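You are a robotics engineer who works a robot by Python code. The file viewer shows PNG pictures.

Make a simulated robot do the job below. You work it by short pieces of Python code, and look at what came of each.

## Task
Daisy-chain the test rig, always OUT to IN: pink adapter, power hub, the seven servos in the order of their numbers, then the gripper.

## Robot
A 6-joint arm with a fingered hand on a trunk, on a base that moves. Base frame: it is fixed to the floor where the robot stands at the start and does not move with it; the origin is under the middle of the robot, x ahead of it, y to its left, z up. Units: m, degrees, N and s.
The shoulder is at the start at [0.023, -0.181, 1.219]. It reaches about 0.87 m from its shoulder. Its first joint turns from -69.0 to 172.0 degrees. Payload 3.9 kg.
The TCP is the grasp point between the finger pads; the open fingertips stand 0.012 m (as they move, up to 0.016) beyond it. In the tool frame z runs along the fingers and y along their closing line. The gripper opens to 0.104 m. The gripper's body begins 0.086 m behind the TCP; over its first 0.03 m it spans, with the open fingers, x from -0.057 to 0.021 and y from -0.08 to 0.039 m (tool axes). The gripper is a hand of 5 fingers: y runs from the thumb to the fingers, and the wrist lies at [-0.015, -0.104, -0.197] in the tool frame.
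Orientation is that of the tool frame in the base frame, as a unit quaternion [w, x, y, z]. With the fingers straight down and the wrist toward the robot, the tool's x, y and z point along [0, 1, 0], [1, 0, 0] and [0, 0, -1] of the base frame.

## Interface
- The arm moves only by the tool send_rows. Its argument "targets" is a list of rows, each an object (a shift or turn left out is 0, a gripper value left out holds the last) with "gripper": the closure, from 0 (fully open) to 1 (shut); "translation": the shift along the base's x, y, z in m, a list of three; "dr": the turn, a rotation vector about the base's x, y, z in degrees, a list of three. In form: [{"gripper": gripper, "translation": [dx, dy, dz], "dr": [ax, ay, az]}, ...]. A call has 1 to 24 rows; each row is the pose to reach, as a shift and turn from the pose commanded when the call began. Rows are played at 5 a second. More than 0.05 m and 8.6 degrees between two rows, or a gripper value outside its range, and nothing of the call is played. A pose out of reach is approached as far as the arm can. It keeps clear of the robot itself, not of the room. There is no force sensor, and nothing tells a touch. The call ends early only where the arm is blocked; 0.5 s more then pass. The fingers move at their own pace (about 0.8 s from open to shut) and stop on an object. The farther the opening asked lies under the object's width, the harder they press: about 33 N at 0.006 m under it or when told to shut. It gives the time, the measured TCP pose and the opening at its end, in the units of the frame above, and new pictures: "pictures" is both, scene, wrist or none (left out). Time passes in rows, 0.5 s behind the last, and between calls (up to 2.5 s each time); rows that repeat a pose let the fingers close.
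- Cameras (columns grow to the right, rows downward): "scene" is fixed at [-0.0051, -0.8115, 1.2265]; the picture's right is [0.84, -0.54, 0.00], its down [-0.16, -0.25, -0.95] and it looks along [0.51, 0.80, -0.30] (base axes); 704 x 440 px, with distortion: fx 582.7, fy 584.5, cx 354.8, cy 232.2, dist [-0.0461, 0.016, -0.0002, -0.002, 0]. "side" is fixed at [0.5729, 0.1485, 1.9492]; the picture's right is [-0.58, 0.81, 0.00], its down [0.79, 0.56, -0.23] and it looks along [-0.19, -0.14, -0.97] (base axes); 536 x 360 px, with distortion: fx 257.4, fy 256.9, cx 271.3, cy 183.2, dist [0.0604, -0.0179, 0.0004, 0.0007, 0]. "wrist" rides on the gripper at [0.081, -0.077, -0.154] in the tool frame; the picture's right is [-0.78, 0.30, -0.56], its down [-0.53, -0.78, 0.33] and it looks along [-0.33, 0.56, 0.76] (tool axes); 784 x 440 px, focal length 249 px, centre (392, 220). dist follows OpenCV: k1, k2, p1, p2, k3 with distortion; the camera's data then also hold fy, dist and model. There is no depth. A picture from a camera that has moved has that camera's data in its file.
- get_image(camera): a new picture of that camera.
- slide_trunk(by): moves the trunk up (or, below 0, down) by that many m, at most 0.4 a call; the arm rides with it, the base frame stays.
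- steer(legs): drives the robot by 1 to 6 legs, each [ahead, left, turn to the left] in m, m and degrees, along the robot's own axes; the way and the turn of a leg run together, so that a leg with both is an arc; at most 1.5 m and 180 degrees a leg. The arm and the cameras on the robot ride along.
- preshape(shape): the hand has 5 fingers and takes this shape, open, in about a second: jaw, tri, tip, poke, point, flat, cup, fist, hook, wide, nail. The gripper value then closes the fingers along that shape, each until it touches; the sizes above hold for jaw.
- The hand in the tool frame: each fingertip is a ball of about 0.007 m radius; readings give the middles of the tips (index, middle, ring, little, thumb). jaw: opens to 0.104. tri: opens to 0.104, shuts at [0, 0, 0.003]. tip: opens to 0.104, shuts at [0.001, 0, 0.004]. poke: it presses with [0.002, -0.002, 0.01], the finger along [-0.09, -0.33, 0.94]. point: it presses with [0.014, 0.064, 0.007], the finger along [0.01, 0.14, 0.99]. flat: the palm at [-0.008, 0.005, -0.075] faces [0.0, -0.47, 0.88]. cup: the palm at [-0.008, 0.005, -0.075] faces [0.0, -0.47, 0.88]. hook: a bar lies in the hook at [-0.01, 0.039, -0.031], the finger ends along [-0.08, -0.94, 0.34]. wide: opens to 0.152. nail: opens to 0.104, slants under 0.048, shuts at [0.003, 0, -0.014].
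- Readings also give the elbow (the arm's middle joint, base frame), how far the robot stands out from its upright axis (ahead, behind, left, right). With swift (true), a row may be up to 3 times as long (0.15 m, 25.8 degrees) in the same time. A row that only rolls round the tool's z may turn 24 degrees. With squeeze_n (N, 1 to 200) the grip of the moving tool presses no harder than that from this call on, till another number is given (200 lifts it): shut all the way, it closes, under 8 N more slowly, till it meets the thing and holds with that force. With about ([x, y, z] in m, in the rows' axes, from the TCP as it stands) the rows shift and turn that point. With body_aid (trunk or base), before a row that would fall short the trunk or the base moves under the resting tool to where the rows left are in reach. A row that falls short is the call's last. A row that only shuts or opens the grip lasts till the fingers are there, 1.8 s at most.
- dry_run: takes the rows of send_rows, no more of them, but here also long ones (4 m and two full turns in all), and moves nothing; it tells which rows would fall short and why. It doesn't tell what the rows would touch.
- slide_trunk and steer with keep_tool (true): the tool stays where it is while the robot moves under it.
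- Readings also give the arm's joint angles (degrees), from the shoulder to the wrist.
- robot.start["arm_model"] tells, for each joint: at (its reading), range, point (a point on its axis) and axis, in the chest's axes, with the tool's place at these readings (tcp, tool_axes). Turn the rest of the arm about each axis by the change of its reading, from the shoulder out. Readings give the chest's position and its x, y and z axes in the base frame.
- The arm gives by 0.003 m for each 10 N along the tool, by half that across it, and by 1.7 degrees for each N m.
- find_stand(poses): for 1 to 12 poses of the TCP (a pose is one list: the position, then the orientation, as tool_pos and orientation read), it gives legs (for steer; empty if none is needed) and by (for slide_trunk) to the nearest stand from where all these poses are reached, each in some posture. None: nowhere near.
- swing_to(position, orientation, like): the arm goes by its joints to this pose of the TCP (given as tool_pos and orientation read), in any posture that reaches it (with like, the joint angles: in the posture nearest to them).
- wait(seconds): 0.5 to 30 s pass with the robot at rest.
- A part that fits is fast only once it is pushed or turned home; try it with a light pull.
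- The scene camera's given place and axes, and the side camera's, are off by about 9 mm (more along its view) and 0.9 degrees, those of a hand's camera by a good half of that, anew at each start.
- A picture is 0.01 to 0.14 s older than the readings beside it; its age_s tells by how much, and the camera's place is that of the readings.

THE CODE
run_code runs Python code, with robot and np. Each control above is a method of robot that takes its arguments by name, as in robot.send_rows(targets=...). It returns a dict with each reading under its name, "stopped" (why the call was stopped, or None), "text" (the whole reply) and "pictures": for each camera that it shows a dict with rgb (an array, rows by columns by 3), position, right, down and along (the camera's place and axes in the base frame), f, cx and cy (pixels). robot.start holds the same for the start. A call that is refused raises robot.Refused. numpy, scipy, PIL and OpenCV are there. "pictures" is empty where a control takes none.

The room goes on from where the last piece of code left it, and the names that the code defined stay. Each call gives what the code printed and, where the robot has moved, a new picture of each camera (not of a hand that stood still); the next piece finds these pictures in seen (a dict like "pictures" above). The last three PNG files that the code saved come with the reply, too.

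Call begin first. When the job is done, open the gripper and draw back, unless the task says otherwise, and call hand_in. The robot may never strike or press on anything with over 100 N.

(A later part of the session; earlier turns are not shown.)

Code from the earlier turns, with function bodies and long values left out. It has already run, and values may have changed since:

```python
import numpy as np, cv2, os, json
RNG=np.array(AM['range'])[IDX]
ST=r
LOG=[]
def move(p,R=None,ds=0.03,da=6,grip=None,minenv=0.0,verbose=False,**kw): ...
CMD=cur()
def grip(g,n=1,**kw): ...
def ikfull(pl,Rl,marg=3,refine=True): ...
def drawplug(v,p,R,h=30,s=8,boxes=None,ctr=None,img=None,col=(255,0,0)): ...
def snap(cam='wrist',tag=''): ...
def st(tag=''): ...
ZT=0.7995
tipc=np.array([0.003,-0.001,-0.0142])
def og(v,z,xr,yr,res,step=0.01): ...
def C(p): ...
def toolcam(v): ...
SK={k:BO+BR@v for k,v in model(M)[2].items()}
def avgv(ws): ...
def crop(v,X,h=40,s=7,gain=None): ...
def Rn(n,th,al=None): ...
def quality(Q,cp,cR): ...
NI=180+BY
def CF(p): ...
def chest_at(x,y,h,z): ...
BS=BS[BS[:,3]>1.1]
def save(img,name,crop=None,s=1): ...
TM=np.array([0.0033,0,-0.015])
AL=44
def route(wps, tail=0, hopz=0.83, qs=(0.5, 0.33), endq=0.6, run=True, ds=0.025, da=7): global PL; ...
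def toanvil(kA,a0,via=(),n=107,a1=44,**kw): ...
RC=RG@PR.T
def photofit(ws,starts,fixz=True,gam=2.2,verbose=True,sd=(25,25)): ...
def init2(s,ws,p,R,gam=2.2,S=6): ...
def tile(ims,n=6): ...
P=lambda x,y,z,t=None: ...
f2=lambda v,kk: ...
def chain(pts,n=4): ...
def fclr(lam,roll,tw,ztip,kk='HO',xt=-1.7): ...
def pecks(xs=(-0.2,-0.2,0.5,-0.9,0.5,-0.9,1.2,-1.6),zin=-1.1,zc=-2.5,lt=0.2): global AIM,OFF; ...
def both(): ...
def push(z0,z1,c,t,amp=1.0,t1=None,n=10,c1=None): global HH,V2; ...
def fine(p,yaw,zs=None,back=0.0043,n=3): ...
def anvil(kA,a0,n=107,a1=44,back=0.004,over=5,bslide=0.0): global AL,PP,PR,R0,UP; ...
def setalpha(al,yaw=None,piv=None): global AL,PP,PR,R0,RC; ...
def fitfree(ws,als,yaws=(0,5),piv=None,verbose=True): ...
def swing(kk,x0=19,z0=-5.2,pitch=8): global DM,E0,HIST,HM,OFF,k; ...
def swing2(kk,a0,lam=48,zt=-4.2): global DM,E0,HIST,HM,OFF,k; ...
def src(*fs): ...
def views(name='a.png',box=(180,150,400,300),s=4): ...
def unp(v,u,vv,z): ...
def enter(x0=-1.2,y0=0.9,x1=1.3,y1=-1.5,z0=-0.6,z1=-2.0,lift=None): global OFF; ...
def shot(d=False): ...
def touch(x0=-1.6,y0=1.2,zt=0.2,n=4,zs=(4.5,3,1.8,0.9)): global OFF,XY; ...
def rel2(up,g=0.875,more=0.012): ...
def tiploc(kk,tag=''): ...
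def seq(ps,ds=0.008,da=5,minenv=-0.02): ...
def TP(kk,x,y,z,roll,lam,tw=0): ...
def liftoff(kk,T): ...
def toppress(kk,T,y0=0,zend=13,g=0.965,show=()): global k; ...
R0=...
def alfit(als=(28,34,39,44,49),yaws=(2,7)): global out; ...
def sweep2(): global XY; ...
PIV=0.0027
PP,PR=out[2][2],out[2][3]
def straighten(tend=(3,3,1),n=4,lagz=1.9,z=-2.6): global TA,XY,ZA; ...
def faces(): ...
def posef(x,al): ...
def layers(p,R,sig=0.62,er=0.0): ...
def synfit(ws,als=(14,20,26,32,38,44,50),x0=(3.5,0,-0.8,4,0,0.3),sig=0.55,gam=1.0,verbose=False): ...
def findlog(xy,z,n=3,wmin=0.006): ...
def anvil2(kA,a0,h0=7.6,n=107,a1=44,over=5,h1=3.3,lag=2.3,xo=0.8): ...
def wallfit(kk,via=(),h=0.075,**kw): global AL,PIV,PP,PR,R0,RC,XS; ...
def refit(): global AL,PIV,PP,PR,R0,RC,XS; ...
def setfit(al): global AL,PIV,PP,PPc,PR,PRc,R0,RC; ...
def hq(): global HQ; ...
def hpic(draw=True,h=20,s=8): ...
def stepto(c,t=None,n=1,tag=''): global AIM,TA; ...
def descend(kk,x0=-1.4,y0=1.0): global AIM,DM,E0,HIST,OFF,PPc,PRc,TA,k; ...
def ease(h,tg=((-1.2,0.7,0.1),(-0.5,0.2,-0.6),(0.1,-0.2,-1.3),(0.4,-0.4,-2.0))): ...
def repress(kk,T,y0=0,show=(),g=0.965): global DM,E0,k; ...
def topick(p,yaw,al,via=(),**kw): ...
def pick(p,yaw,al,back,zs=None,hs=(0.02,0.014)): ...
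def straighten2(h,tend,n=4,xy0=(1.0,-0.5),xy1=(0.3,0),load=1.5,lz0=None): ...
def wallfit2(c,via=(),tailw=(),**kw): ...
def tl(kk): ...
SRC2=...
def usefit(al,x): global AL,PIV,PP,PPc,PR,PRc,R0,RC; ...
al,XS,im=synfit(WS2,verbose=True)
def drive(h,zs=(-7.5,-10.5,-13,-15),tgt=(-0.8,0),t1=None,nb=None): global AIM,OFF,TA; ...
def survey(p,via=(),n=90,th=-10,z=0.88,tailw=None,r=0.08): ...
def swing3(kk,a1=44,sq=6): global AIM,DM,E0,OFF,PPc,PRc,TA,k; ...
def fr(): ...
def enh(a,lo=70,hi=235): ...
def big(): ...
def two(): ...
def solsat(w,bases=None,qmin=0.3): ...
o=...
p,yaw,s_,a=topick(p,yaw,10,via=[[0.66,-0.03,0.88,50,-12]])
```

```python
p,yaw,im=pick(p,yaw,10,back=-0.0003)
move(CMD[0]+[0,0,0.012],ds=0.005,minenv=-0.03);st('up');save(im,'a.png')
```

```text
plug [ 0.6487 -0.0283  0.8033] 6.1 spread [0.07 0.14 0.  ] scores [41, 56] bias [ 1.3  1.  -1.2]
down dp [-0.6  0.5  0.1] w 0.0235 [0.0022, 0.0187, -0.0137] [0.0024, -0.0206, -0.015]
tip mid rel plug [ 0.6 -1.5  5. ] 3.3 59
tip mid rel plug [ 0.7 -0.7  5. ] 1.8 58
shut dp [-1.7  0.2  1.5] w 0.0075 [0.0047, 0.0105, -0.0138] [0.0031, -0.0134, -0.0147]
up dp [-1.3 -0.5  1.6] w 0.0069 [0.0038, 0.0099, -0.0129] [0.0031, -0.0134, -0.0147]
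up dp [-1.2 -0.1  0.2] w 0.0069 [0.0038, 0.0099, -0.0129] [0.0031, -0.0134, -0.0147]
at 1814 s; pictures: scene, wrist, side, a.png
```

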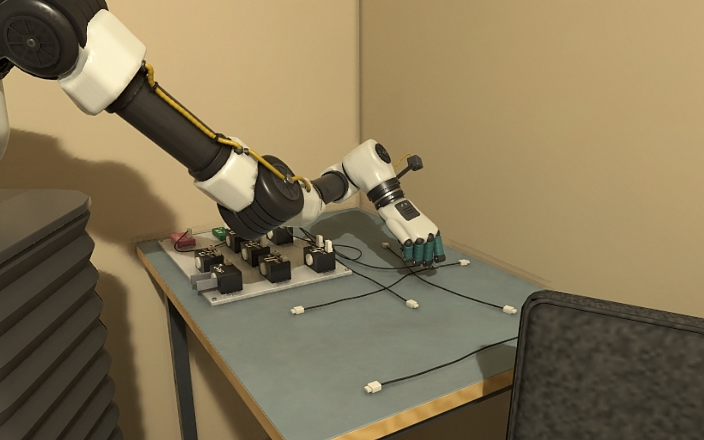

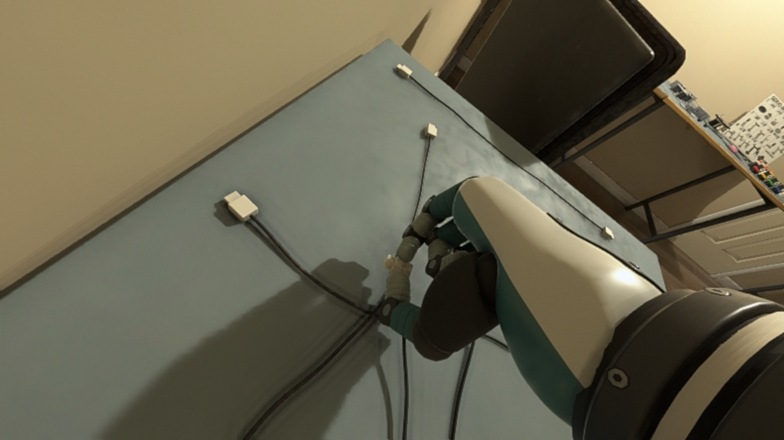

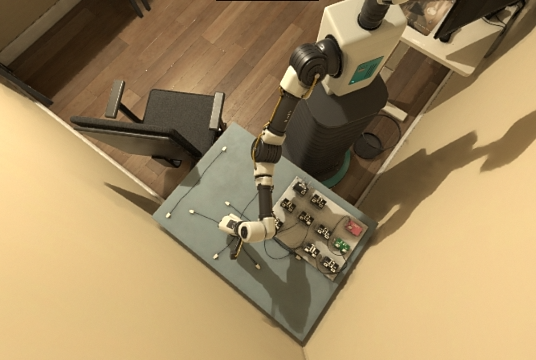

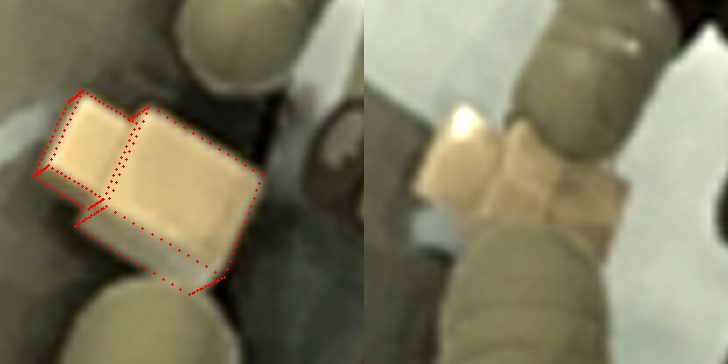

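```python
a=robot.get_image(camera='scene')['pictures']['scene']['rgb'];save(cv2.resize(a[200:340,320:540],None,fx=6,fy=6,interpolation=cv2.INTER_CUBIC),'a.png')
w=snap();save(cv2.resize(w['rgb'][160:400,290:530].astype(np.uint8),None,fx=4,fy=4,interpolation=cv2.INTER_CUBIC),'b.png')
```

```text
at 1814 s; pictures: a.png, b.png
```

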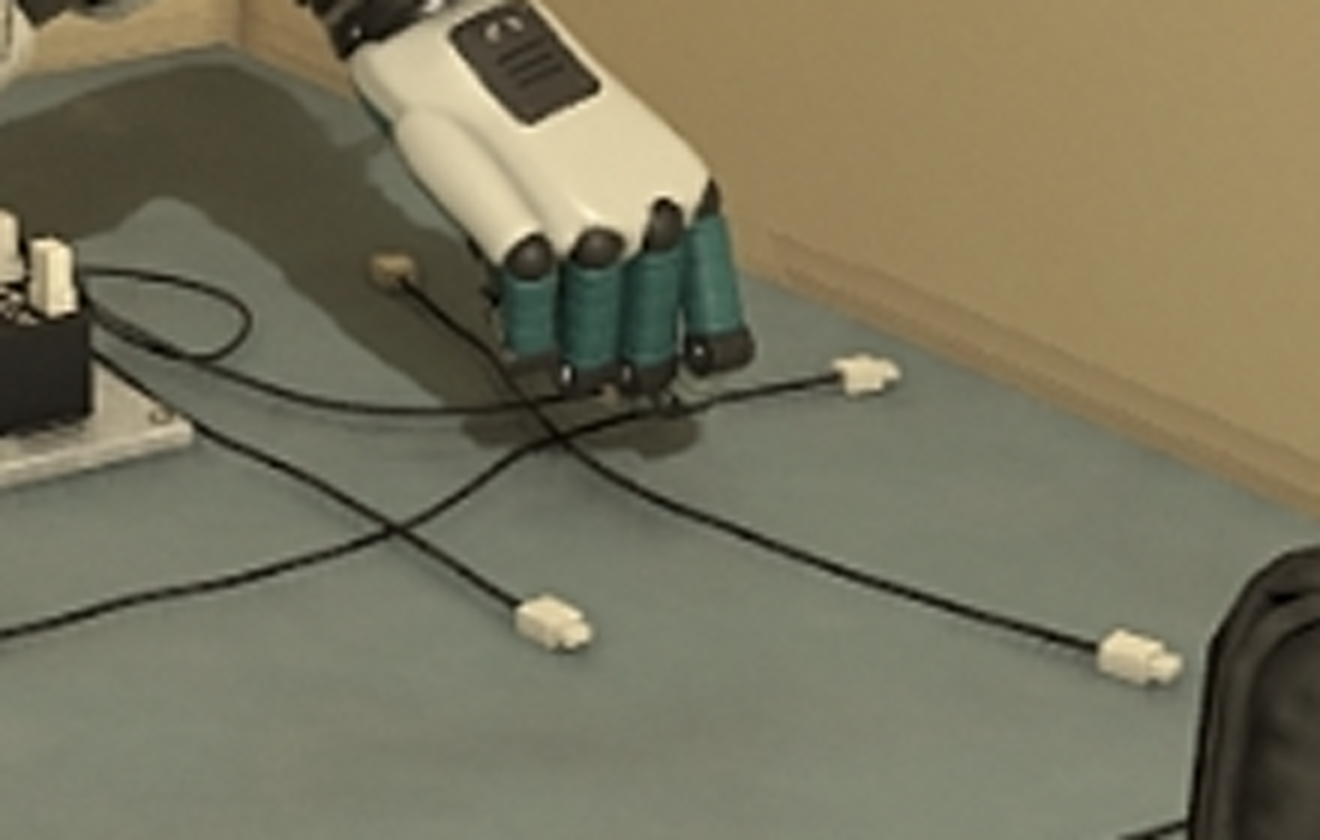

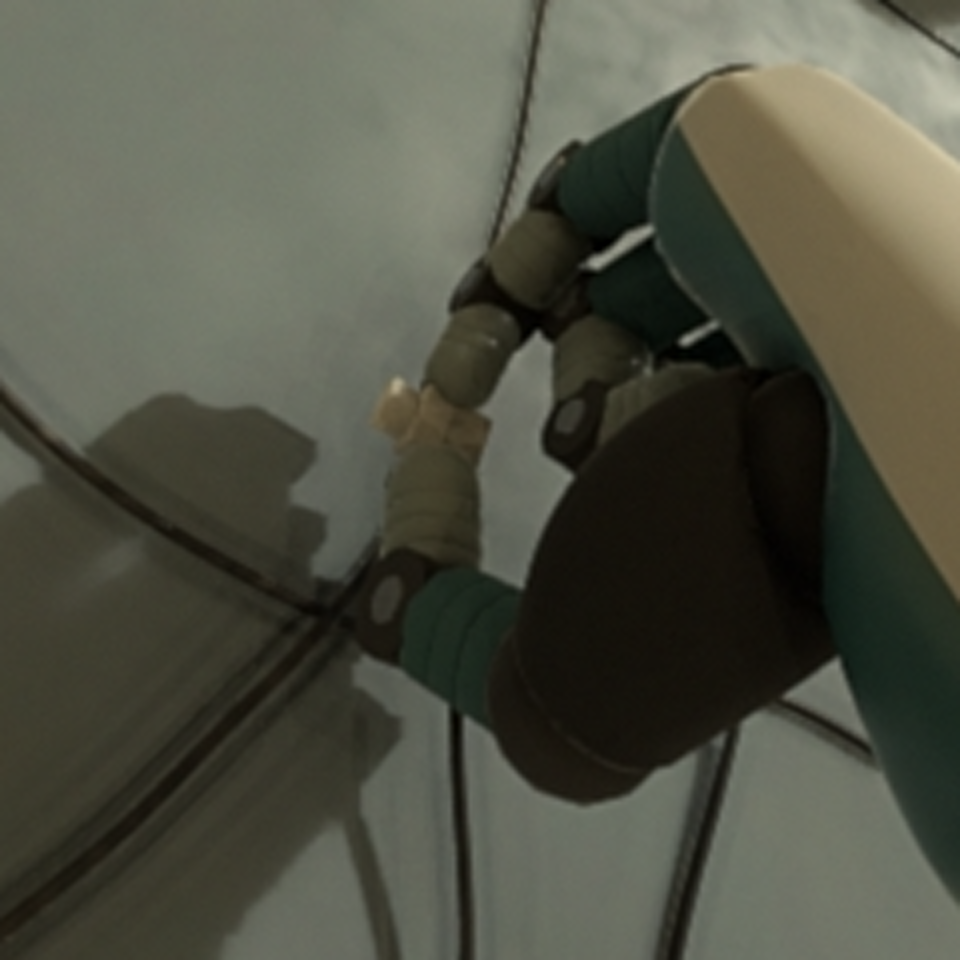

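```python
for c_ in ((0.67,0.26),(0.66,0.22),(0.63,0.06)):
  for n_ in (25,40,60):
    o=[x for x in solsat([*c_,0.806,n_,-26],BS[::2]) if x[2][4]<0];o.sort(key=lambda x:-x[0])
    print(c_,n_,len(o),[(round(u,2),np.round(b,2).tolist(),np.round(q).tolist()) for u,b,q in o[:1]])
sd_=CF(robot.get_image(camera='side')['pictures']['side']);save(og(sd_,ZT+0.004,(0.45,0.80),(-0.1,0.45),0.0006),'a.png')
```

```text
(0.67, 0.26) 25 0 []
(0.67, 0.26) 40 0 []
(0.67, 0.26) 60 9 [(np.float64(0.47), [0.0, 0.1, 90.4, 1.33], [-40.0, 51.0, 82.0, -1.0, -54.0, 160.0])]
(0.66, 0.22) 25 1 [(np.float64(0.34), [-0.01, -0.02, 76.89, 1.17], [-60.0, 131.0, 98.0, 75.0, -59.0, -159.0])]
(0.66, 0.22) 40 1 [(np.float64(0.47), [-0.01, -0.02, 76.89, 1.17], [-56.0, 120.0, 104.0, 53.0, -61.0, -164.0])]
(0.66, 0.22) 60 35 [(np.float64(0.63), [-0.18, -0.06, 129.22, 1.17], [159.0, 118.0, 22.0, -61.0, -33.0, 49.0])]
(0.63, 0.06) 25 7 [(np.float64(0.5), [0.01, -0.01, 97.92, 1.33], [-59.0, 55.0, 96.0, 21.0, -73.0, -163.0])]
(0.63, 0.06) 40 8 [(np.float64(0.58), [-0.05, -0.01, 56.55, 1.17], [-57.0, 124.0, 109.0, 38.0, -59.0, -164.0])]
(0.63, 0.06) 60 47 [(np.float64(1.01), [-0.01, 0.03, 76.91, 1.33], [-45.0, 49.0, 88.0, -11.0, -50.0, 158.0])]
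at 1814 s; pictures: a.png
```

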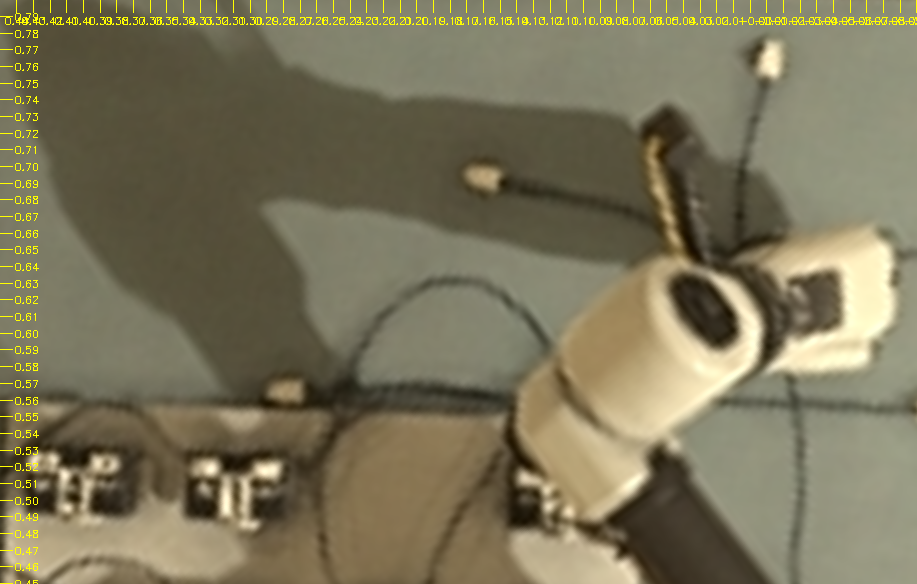

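```python
toanvil('7O',10,via=[[0.635,-0.01,0.87,15,-10],[0.56,0.03,0.91,45,-10],[0.46,0.06,0.91,80,-10]],n=89,hopz=0.85);st('at anvil')
w=snap();save(cv2.resize(w['rgb'][140:400,270:530].astype(np.uint8),None,fx=3.5,fy=3.5,interpolation=cv2.INTER_CUBIC),'b.png')
```

```text
base [-0.09  0.02 56.7   1.25] poses 0 2 u 0.78 [ 26.  37.  57.  -3. -98. 123.] [  20.   39.   73.   -0. -104.  118.]
base [-0.12 -0.01 52.53  1.25] poses 2 17 u 0.96 [ 36.  29.  54. -15. -96. 112.] [-25.  39. 119.  -2. -41. 104.]
planned in 10 s
hop to [-0.114 -0.006 52.7    1.248] want [-0.116 -0.008 52.528  1.25 ] u 0.82 tool moved [ 0.6 -0.3 -0.7] q [ 35.  29.  57. -14. -98. 112.]
at anvil dp [-1.   0.2 -0.4] w 0.0066 [0.0038, 0.0099, -0.0129] [0.0031, -0.0134, -0.0147]
at 1821 s; pictures: scene, wrist, side, b.png
```

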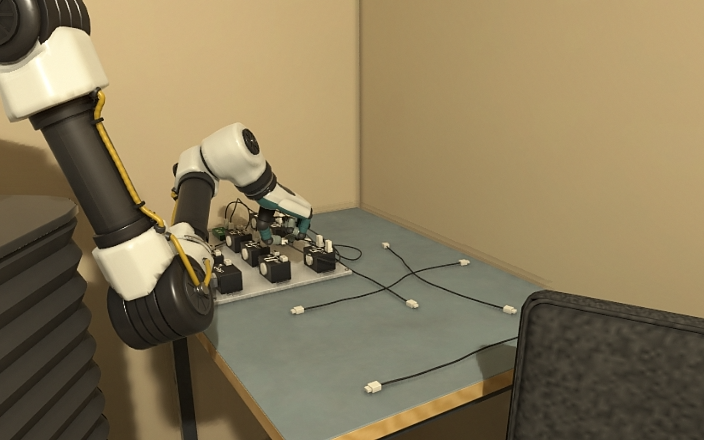

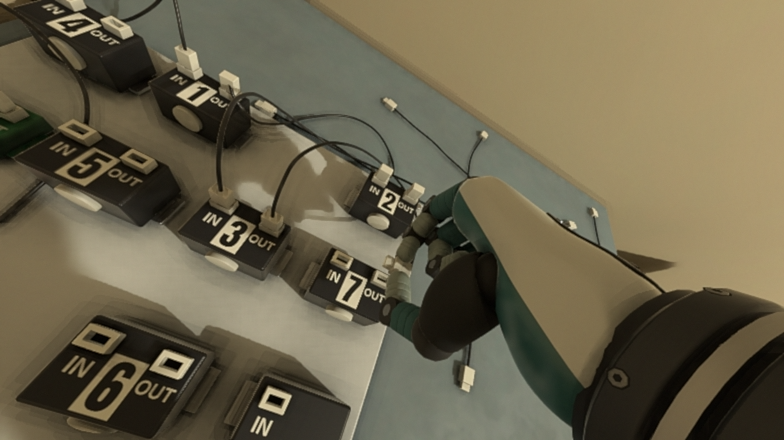

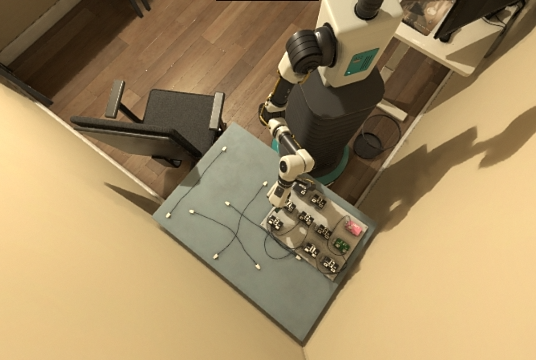

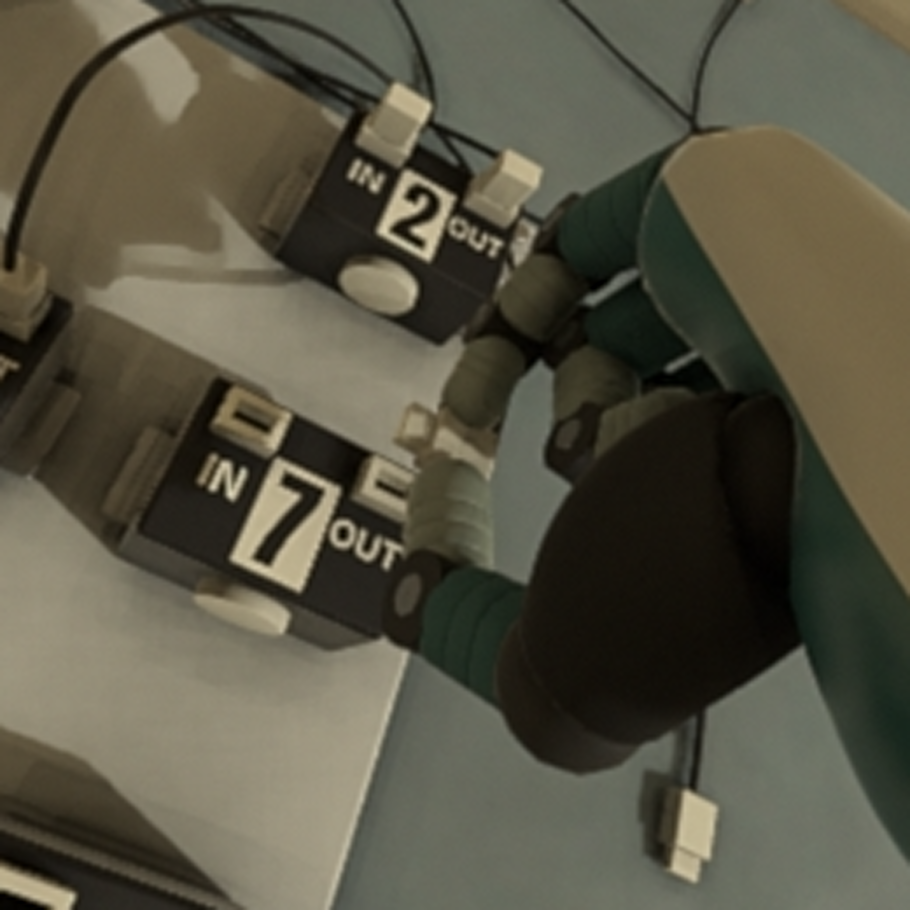

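```python
tv=toolcam(avgv([snap() for i in range(4)]));a=crop(tv,TM,26,12)[0];b=drawplug(tv,*posef([0,0,-2.5,4,0],10),h=26,s=12,ctr=TM)
save(np.hstack([a,b]),'a.png');print(np.round(np.array(ST['fingertips']),4),TM)
a=robot.get_image(camera='scene')['pictures']['scene']['rgb'];save(cv2.resize(a[190:300,220:380],None,fx=8,fy=8,interpolation=cv2.INTER_CUBIC),'b.png')
```

```text
[[ 0.0038  0.0099 -0.0129]
 [-0.0085 -0.0026 -0.0591]
 [-0.0249 -0.0041 -0.0666]
 [-0.0365 -0.006  -0.0698]
 [ 0.0031 -0.0134 -0.0147]] [ 0.0033  0.     -0.015 ]
at 1821 s; pictures: a.png, b.png
```

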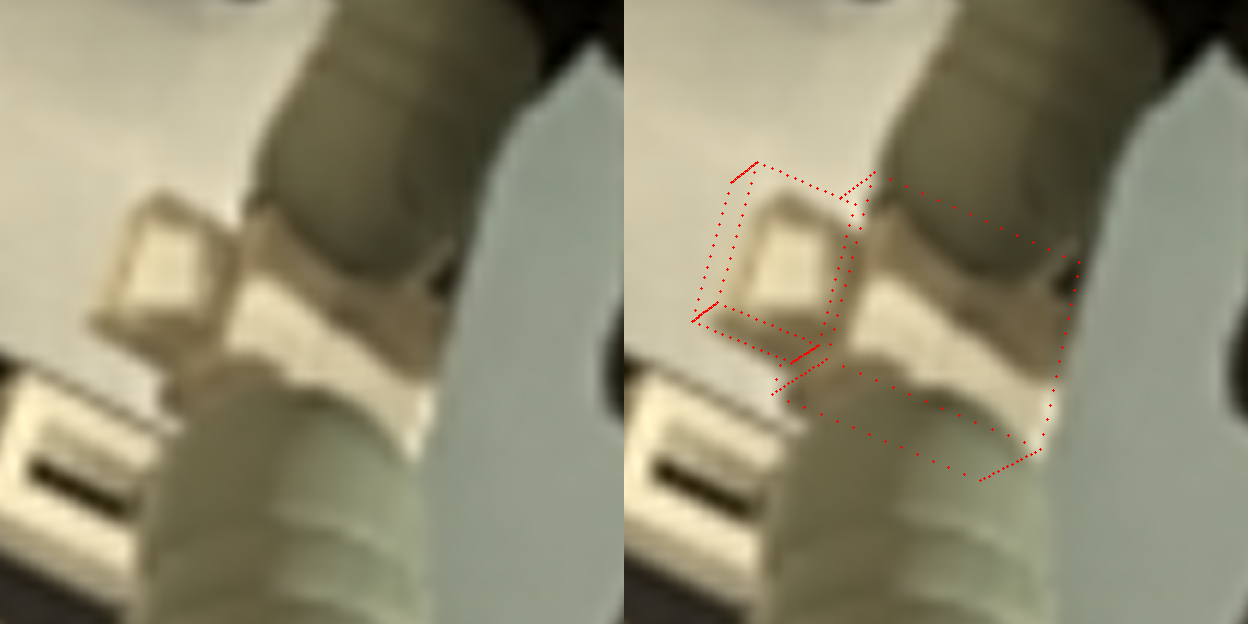

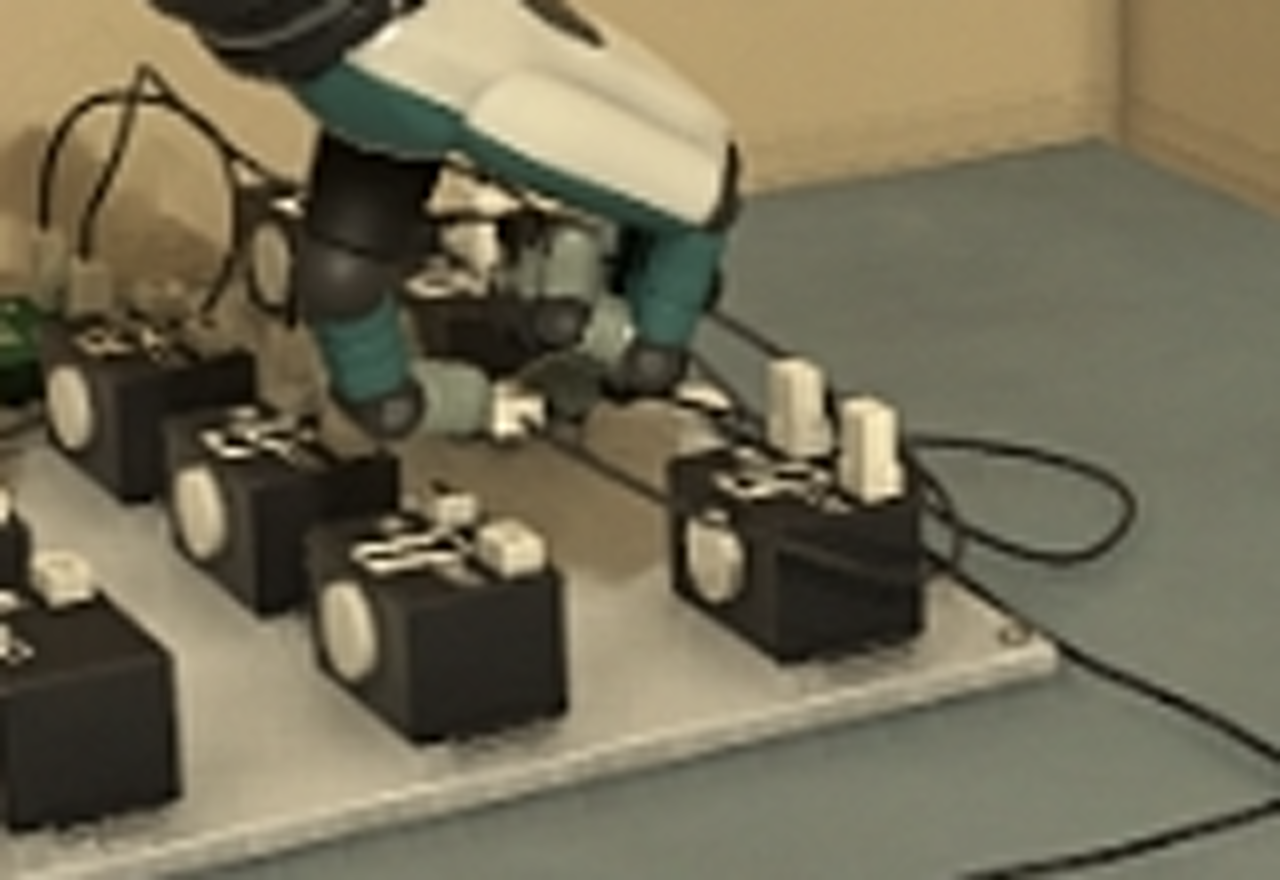

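```python
im=anvil2('7O',10,h0=7.4,n=89,h1=3.9,lag=1.6,over=2,xo=-0.3,a1=44);save(im,'a.png')
```

```text
loc e [-0.2  0.9 -0.4] d [ 1.2 -1.7  0.3  0.  -0.  -0. ] (95, 119, array([0.09, 0.09, 0.24, 0.07, 0.08, 0.03]))
loc e [ 0.1  0.4 -0.9] d [ 1.  -1.6 -0.3 -0.  -0.   0. ] (89, 113, array([0.08, 0.08, 0.2 , 0.07, 0.09, 0.03]))
loc e [-0.1  0.   2.7] d [ 1.4 -1.1 -0.3 -0.   0.1  0.2] (114, 141, array([0.09, 0.11, 0.27, 0.07, 0.11, 0.03]))
tip mid over rim [-0.  -0.4  7.5] lag 3.4 0.0081
loc e [-0.   0.4  5.6] d [ 1.2 -1.   0.5  0.1  0.1  0. ] (123, 160, array([0.12, 0.15, 0.32, 0.09, 0.09, 0.04]))
tip mid over rim [ 0.  -0.   6.7] lag 6.3 0.0092
lifted dp [-1.5  1.2  0.1] w 0.006 [0.004, 0.0089, -0.0136] [0.0032, -0.0128, -0.0152]
at 1831 s; pictures: scene, wrist, side, a.png
```

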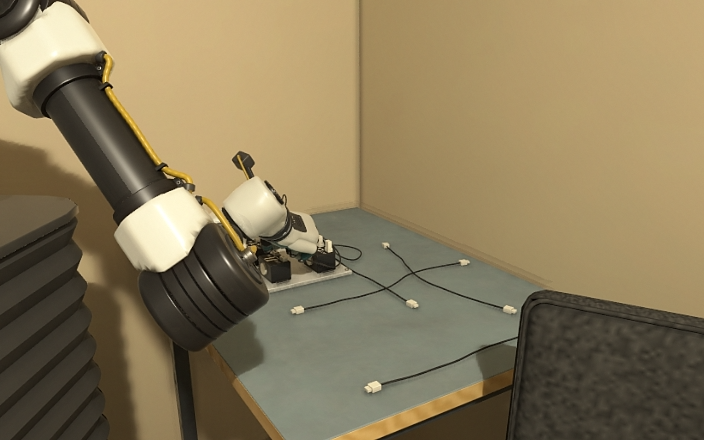

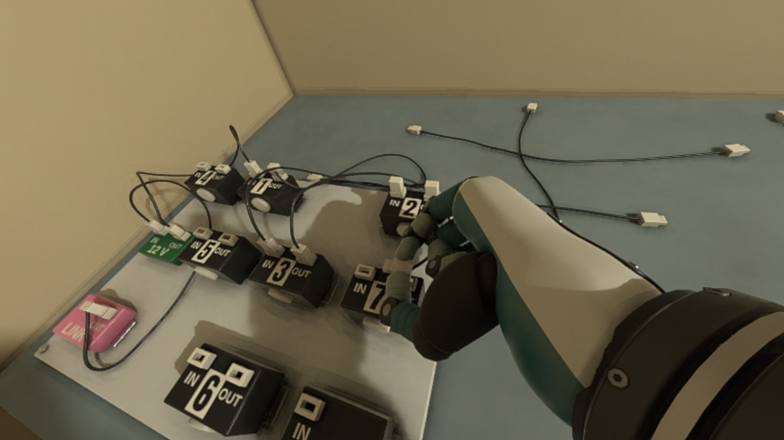

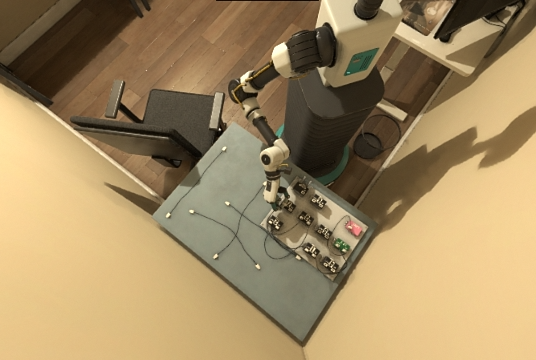

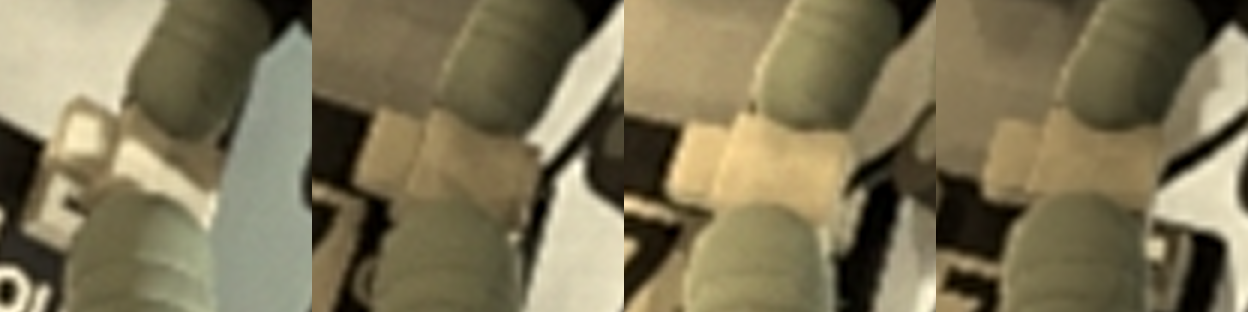

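```python
SK['A']=SK['7O']+[0.002,0,0]
im=anvil2('A',42,h0=6.6,n=89,h1=3.9,lag=1.6,over=3,xo=-0.3,a1=44);save(im,'a.png');del SK['A']
```

```text
loc e [-0.3  1.3 -0.1] d [-0.3 -0.8 -1.3 -0.   0.1  0.2] (102, 131, array([0.15, 0.19, 0.36, 0.09, 0.11, 0.04]))
loc e [-0.6  0.2 -0.5] d [ 0.5 -0.3 -0.1 -0.   0.1  0.2] (116, 147, array([0.13, 0.16, 0.29, 0.07, 0.1 , 0.04]))
loc e [-0.7  0.9  0.5] d [ 0.3 -1.2  0.5 -0.1  0.1  0.1] (129, 166, array([0.12, 0.14, 0.31, 0.08, 0.09, 0.04]))
tip mid over rim [-0.2  0.4  4.5] lag 0.8 0.0077
loc e [-0.8  1.   0.6] d [ 0.6 -0.8  0.3 -0.   0.1  0.1] (117, 150, array([0.11, 0.17, 0.29, 0.07, 0.09, 0.04]))
tip mid over rim [-0.4  0.5  3.8] lag 0.9 0.0077
lifted dp [-0.6 -0.8 -1.3] w 0.0061 [0.0039, 0.0089, -0.0132] [0.0022, -0.0122, -0.0149]
at 1841 s; pictures: scene, wrist, side, a.png
```

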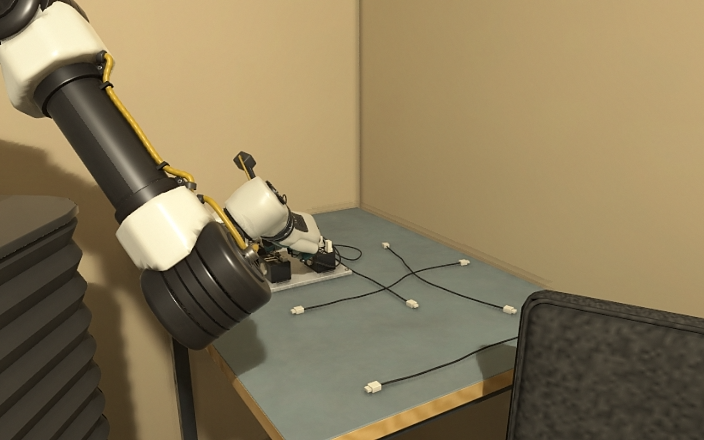

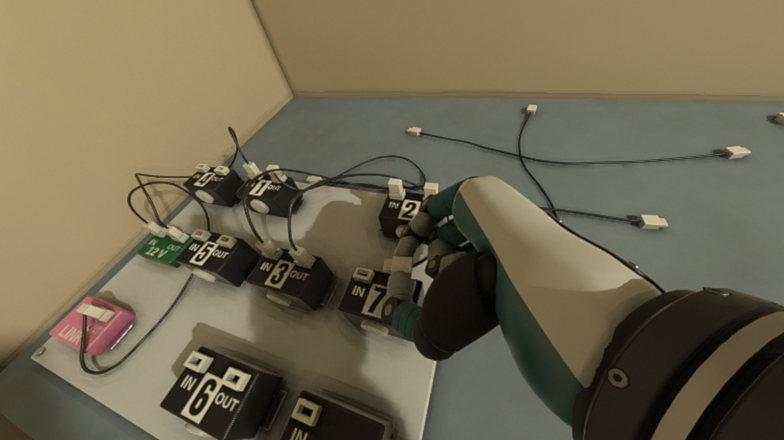

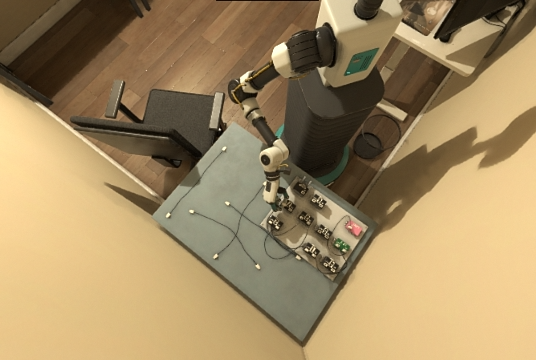

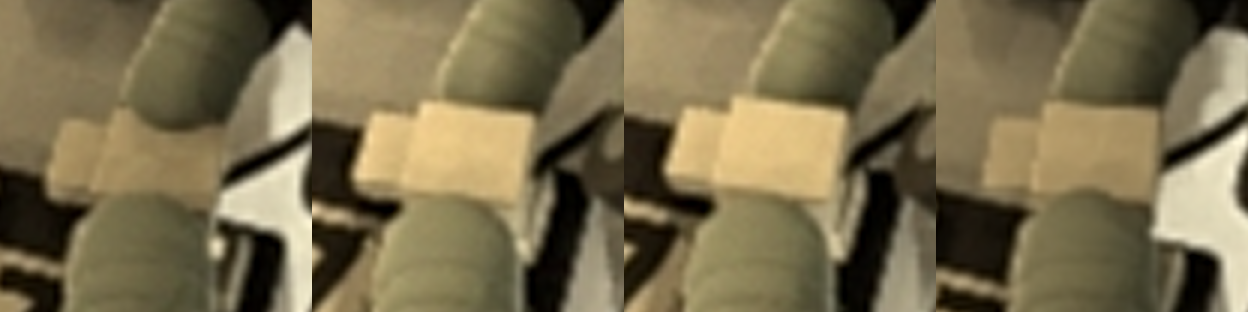

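```python
ZP=0
im=wallfit2((0.57,0.15,0.96),via=[[0.44,0.06,0.90,92,-40],[0.53,0.04,0.92,110,-25],[0.58,0.08,0.95,150,10]],tailw=[[0.55,0.30,0.97,NI,40]]);save(im,'a.png')
```

```text
base [-0.11 -0.01 52.7   1.25] poses 0 0 u 1.3 [-25.  39. 118.  -3. -40. 104.] [-25.  39. 118.  -3. -40. 104.]
base [-0.17 -0.04 50.87  1.25] poses 0 22 u 1.3 [ -9.  31. 108.   9. -44.  85.] [ 50.   9.  60.   8. -56. -57.]
planned in 7 s
hop to [-0.173 -0.04  50.8    1.249] want [-0.168 -0.041 50.869  1.25 ] u 0.94 tool moved [-0.8 -0.3 -1.3] q [ -8.  32. 109.   9. -45.  85.]
hover dp [-1.3  1.   0.4] w 0.0057 [0.0029, 0.0086, -0.0124] [0.0028, -0.0115, -0.0149]
26:798 32:702 38:455 44:294 50:227 56:271 | alpha 50.6 x [-0.4  0.2 -0.7  4.8  4.   0.8]
at 1853 s; pictures: scene, wrist, side, a.png
```

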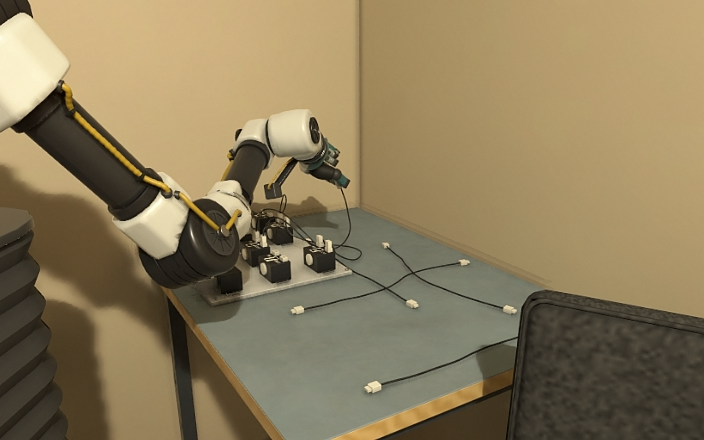

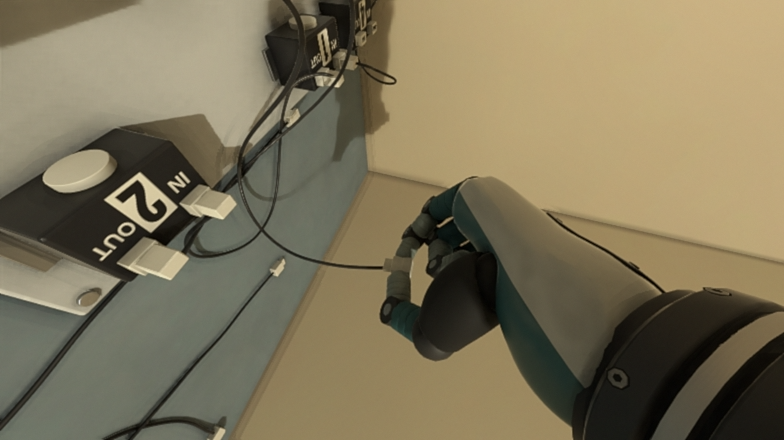

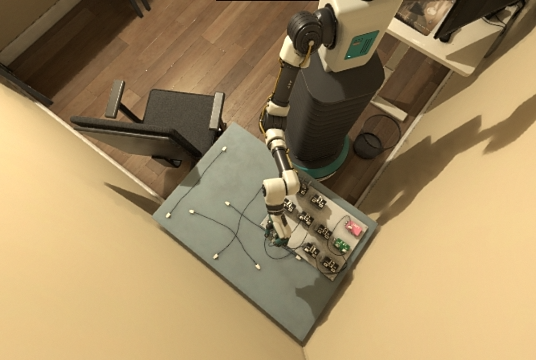

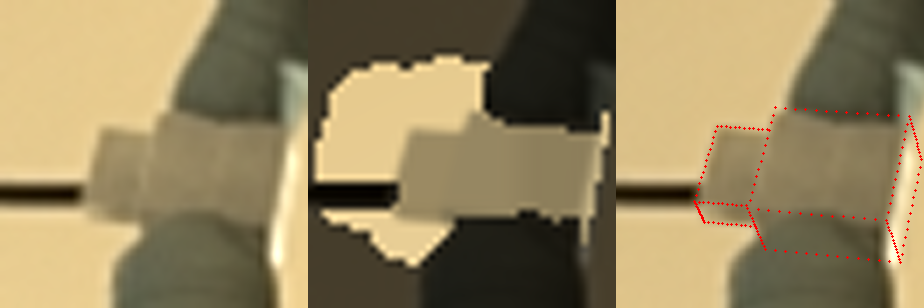

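```python
SRC2=SRC2.replace("x[1]/0.3","(x[1]-YP)/0.3");exec(SRC2,globals())
def refit():
    global PP,PR,R0,AL,RC,PIV,XS,YP
    T=np.array(ST['fingertips'])[[0,4]];YP=-(T[0,1]+T[1,1])*500
    al,XS,im=synfit([snap() for i in range(4)],x0=(3.0,YP,ZP,4.5,3,0.8));usefit(al,XS);print('YP',YP);return im
im=refit();save(im,'a.png');print(PP)
```

```text
26:483 32:402 38:377 44:351 50:262 56:338 | alpha 50.2 x [-0.9  1.3  0.4  3.2 -2.2  0.9]
YP 1.45
[ 0.003  -0.0012 -0.016 ]
at 1853 s; pictures: a.png
```

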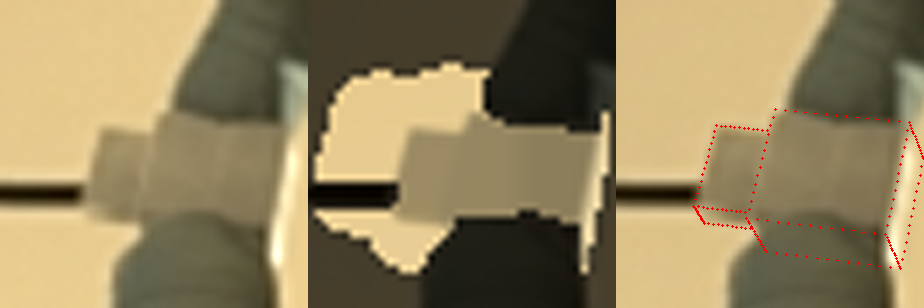

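```python
usefit(50,[-0.7,1.1,0.2,4,1,0.85])
route([[0.57,0.28,0.965,NI,40],[0.535,0.40,0.945,NI,36]]+tl('4I'),tail=2,hopz=0.86);st('over 4I')
w=snap();save(cv2.resize(w['rgb'][130:400,260:530].astype(np.uint8),None,fx=3.5,fy=3.5,interpolation=cv2.INTER_CUBIC),'b.png')
```

```text
base [-0.17 -0.04 50.8   1.25] poses 0 3 u 1.3 [ 24.  27.  88.  16. -49. -57.] [ 44.  15.  68.  14. -56. -59.]
base [-0.14 -0.03 68.36  1.25] poses 3 15 u 1.3 [ 12.  47.  94.  22. -54. -27.] [ 36.  14.  54. -13. -35. -33.]
planned in 9 s
hop to [-0.134 -0.031 68.6    1.248] want [-0.141 -0.031 68.362  1.25 ] u 0.94 tool moved [-0.9  3.3  4. ] q [ 11.  48.  96.  22. -55. -26.]
over 4I dp [ 0.8 -0.6 -1.1] w 0.0056 [0.0045, 0.0085, -0.0138] [0.0017, -0.0127, -0.0148]
at 1862 s; pictures: scene, wrist, side, b.png
```

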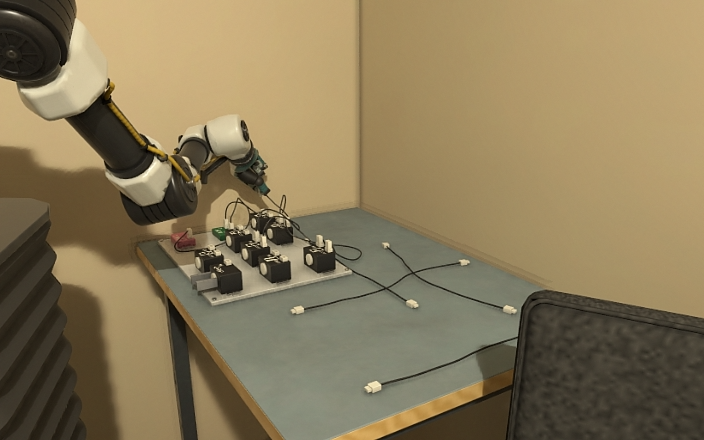

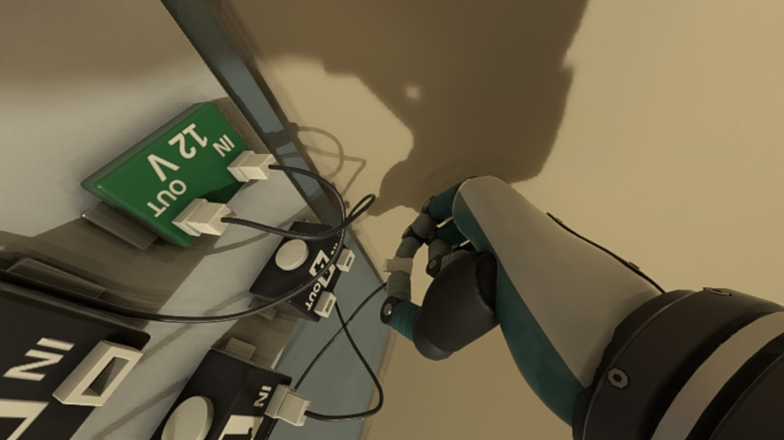

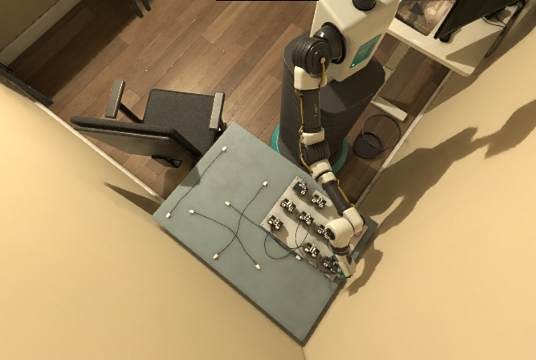

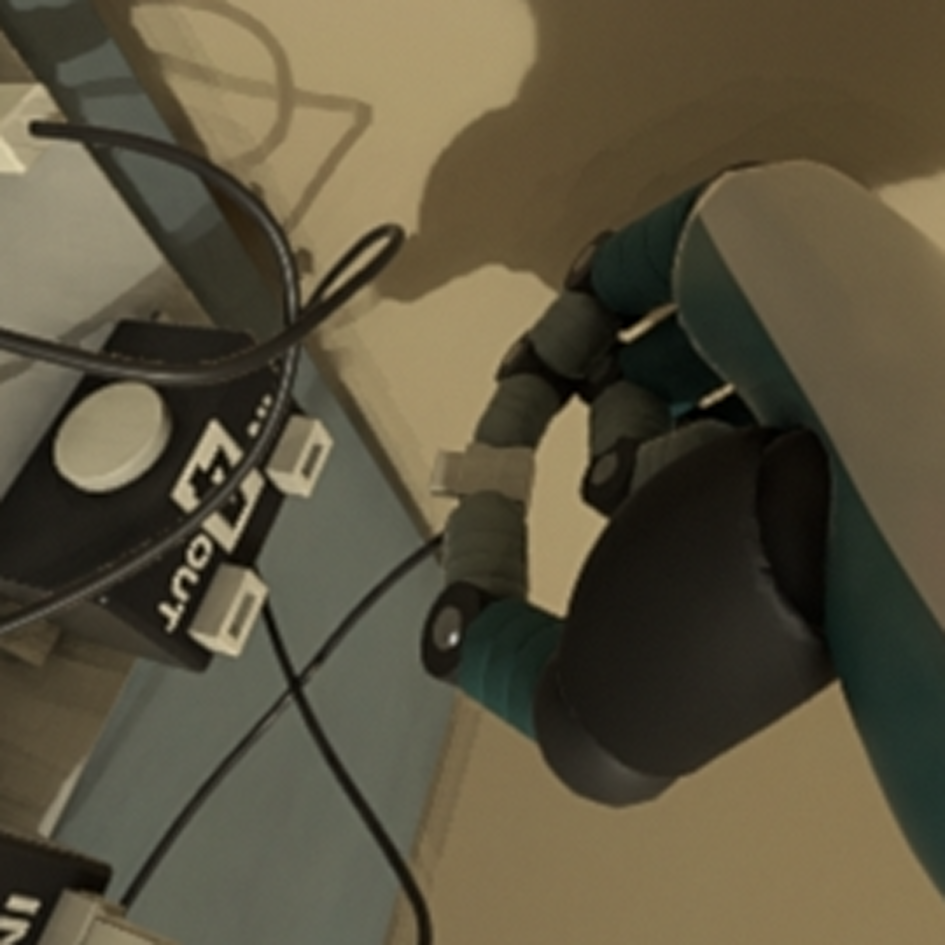

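```python
sd_=CF(avgv([robot.get_image(camera='side')['pictures']['side'] for i in range(3)]));save(og(sd_,0.84,(0.30,0.70),(0.05,0.47),0.0005),'a.png')
a=robot.get_image(camera='scene')['pictures']['scene']['rgb'];save(cv2.resize(a[170:290,200:380],None,fx=7,fy=7,interpolation=cv2.INTER_CUBIC),'b.png')
old=(AL,XS.copy());im=refit();save(im,'c.png')
```

```text
26:922 32:887 38:882 44:854 50:799 56:586 | alpha 56.0 x [ 0.6  2.4  0.8 10.   3.3  0.4]
YP 2.0999999999999996
at 1862 s; pictures: a.png, b.png, c.png
```

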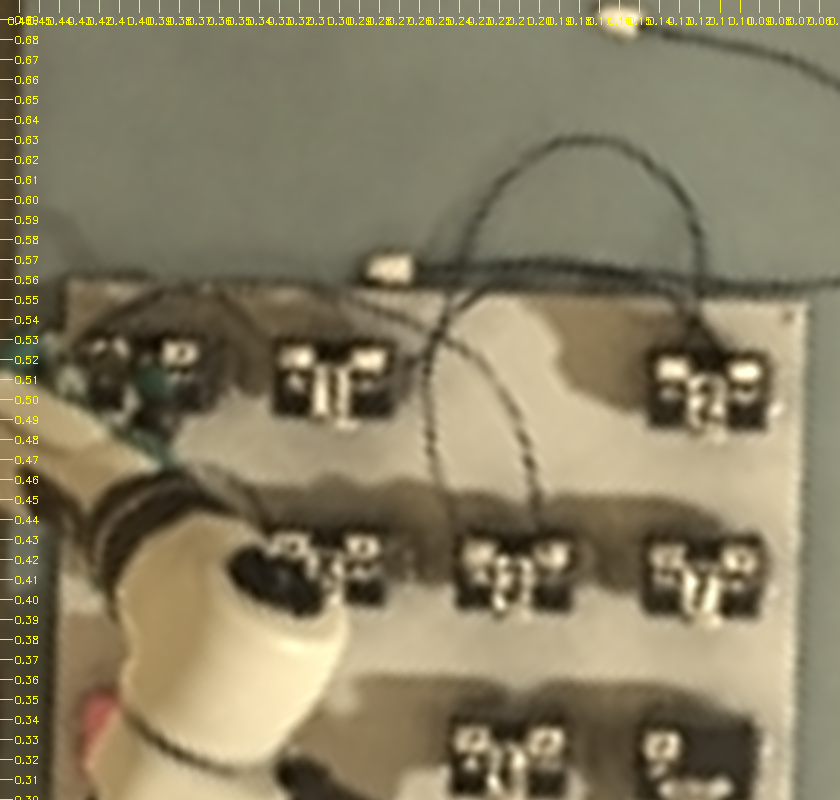

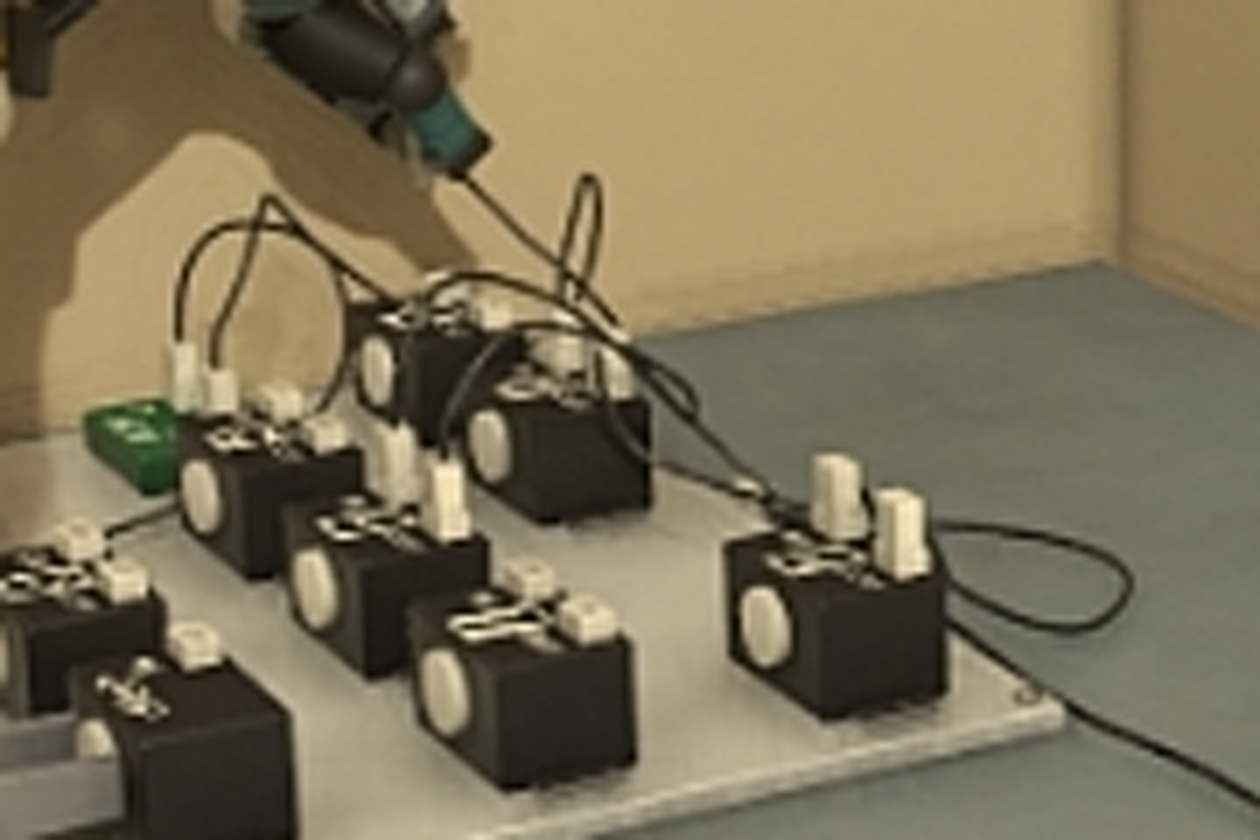

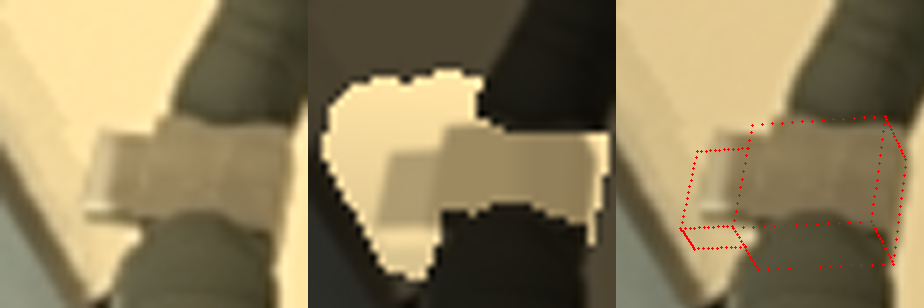

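```python
usefit(50,[-0.7,1.2,0.1,4,1.5,0.85]);XS=np.array([-0.7,1.2,0.1,4,1.5,0.85])
TI=(6,18,0);h=descend('4I',x0=-1.2,y0=1.0);save(big(),'a.png');save(hpic(False,45,8),'b.png')
```

```text
loc e [-1.2 -0.5 -0.9] d [-0.2 -0.7  0.6 -0.   0.   0. ] (39, 48, array([0.12, 0.1 , 0.18, 0.1 , 0.09, 0.07]))
 aim [-1.2  1.   9. ] hand [-1.16  0.44  7.75] lag [ 0.  -0.6 -1.3] 32 0.0054
 aim [-1.2  1.4  6.8] hand [-0.94  1.14  5.47] lag [ 0.3 -0.4 -1.4] 30 0.0054
 aim [-1.4  1.3  4.7] hand [-0.83  1.57  2.94] lag [ 0.6  0.2 -1.8] 28 0.0054
 aim [-1.7  0.9  3.6] hand [-1.31  1.17  1.79] lag [ 0.4  0.2 -1.8] 23 0.0054
at 1866 s; pictures: scene, wrist, side, a.png, b.png
```

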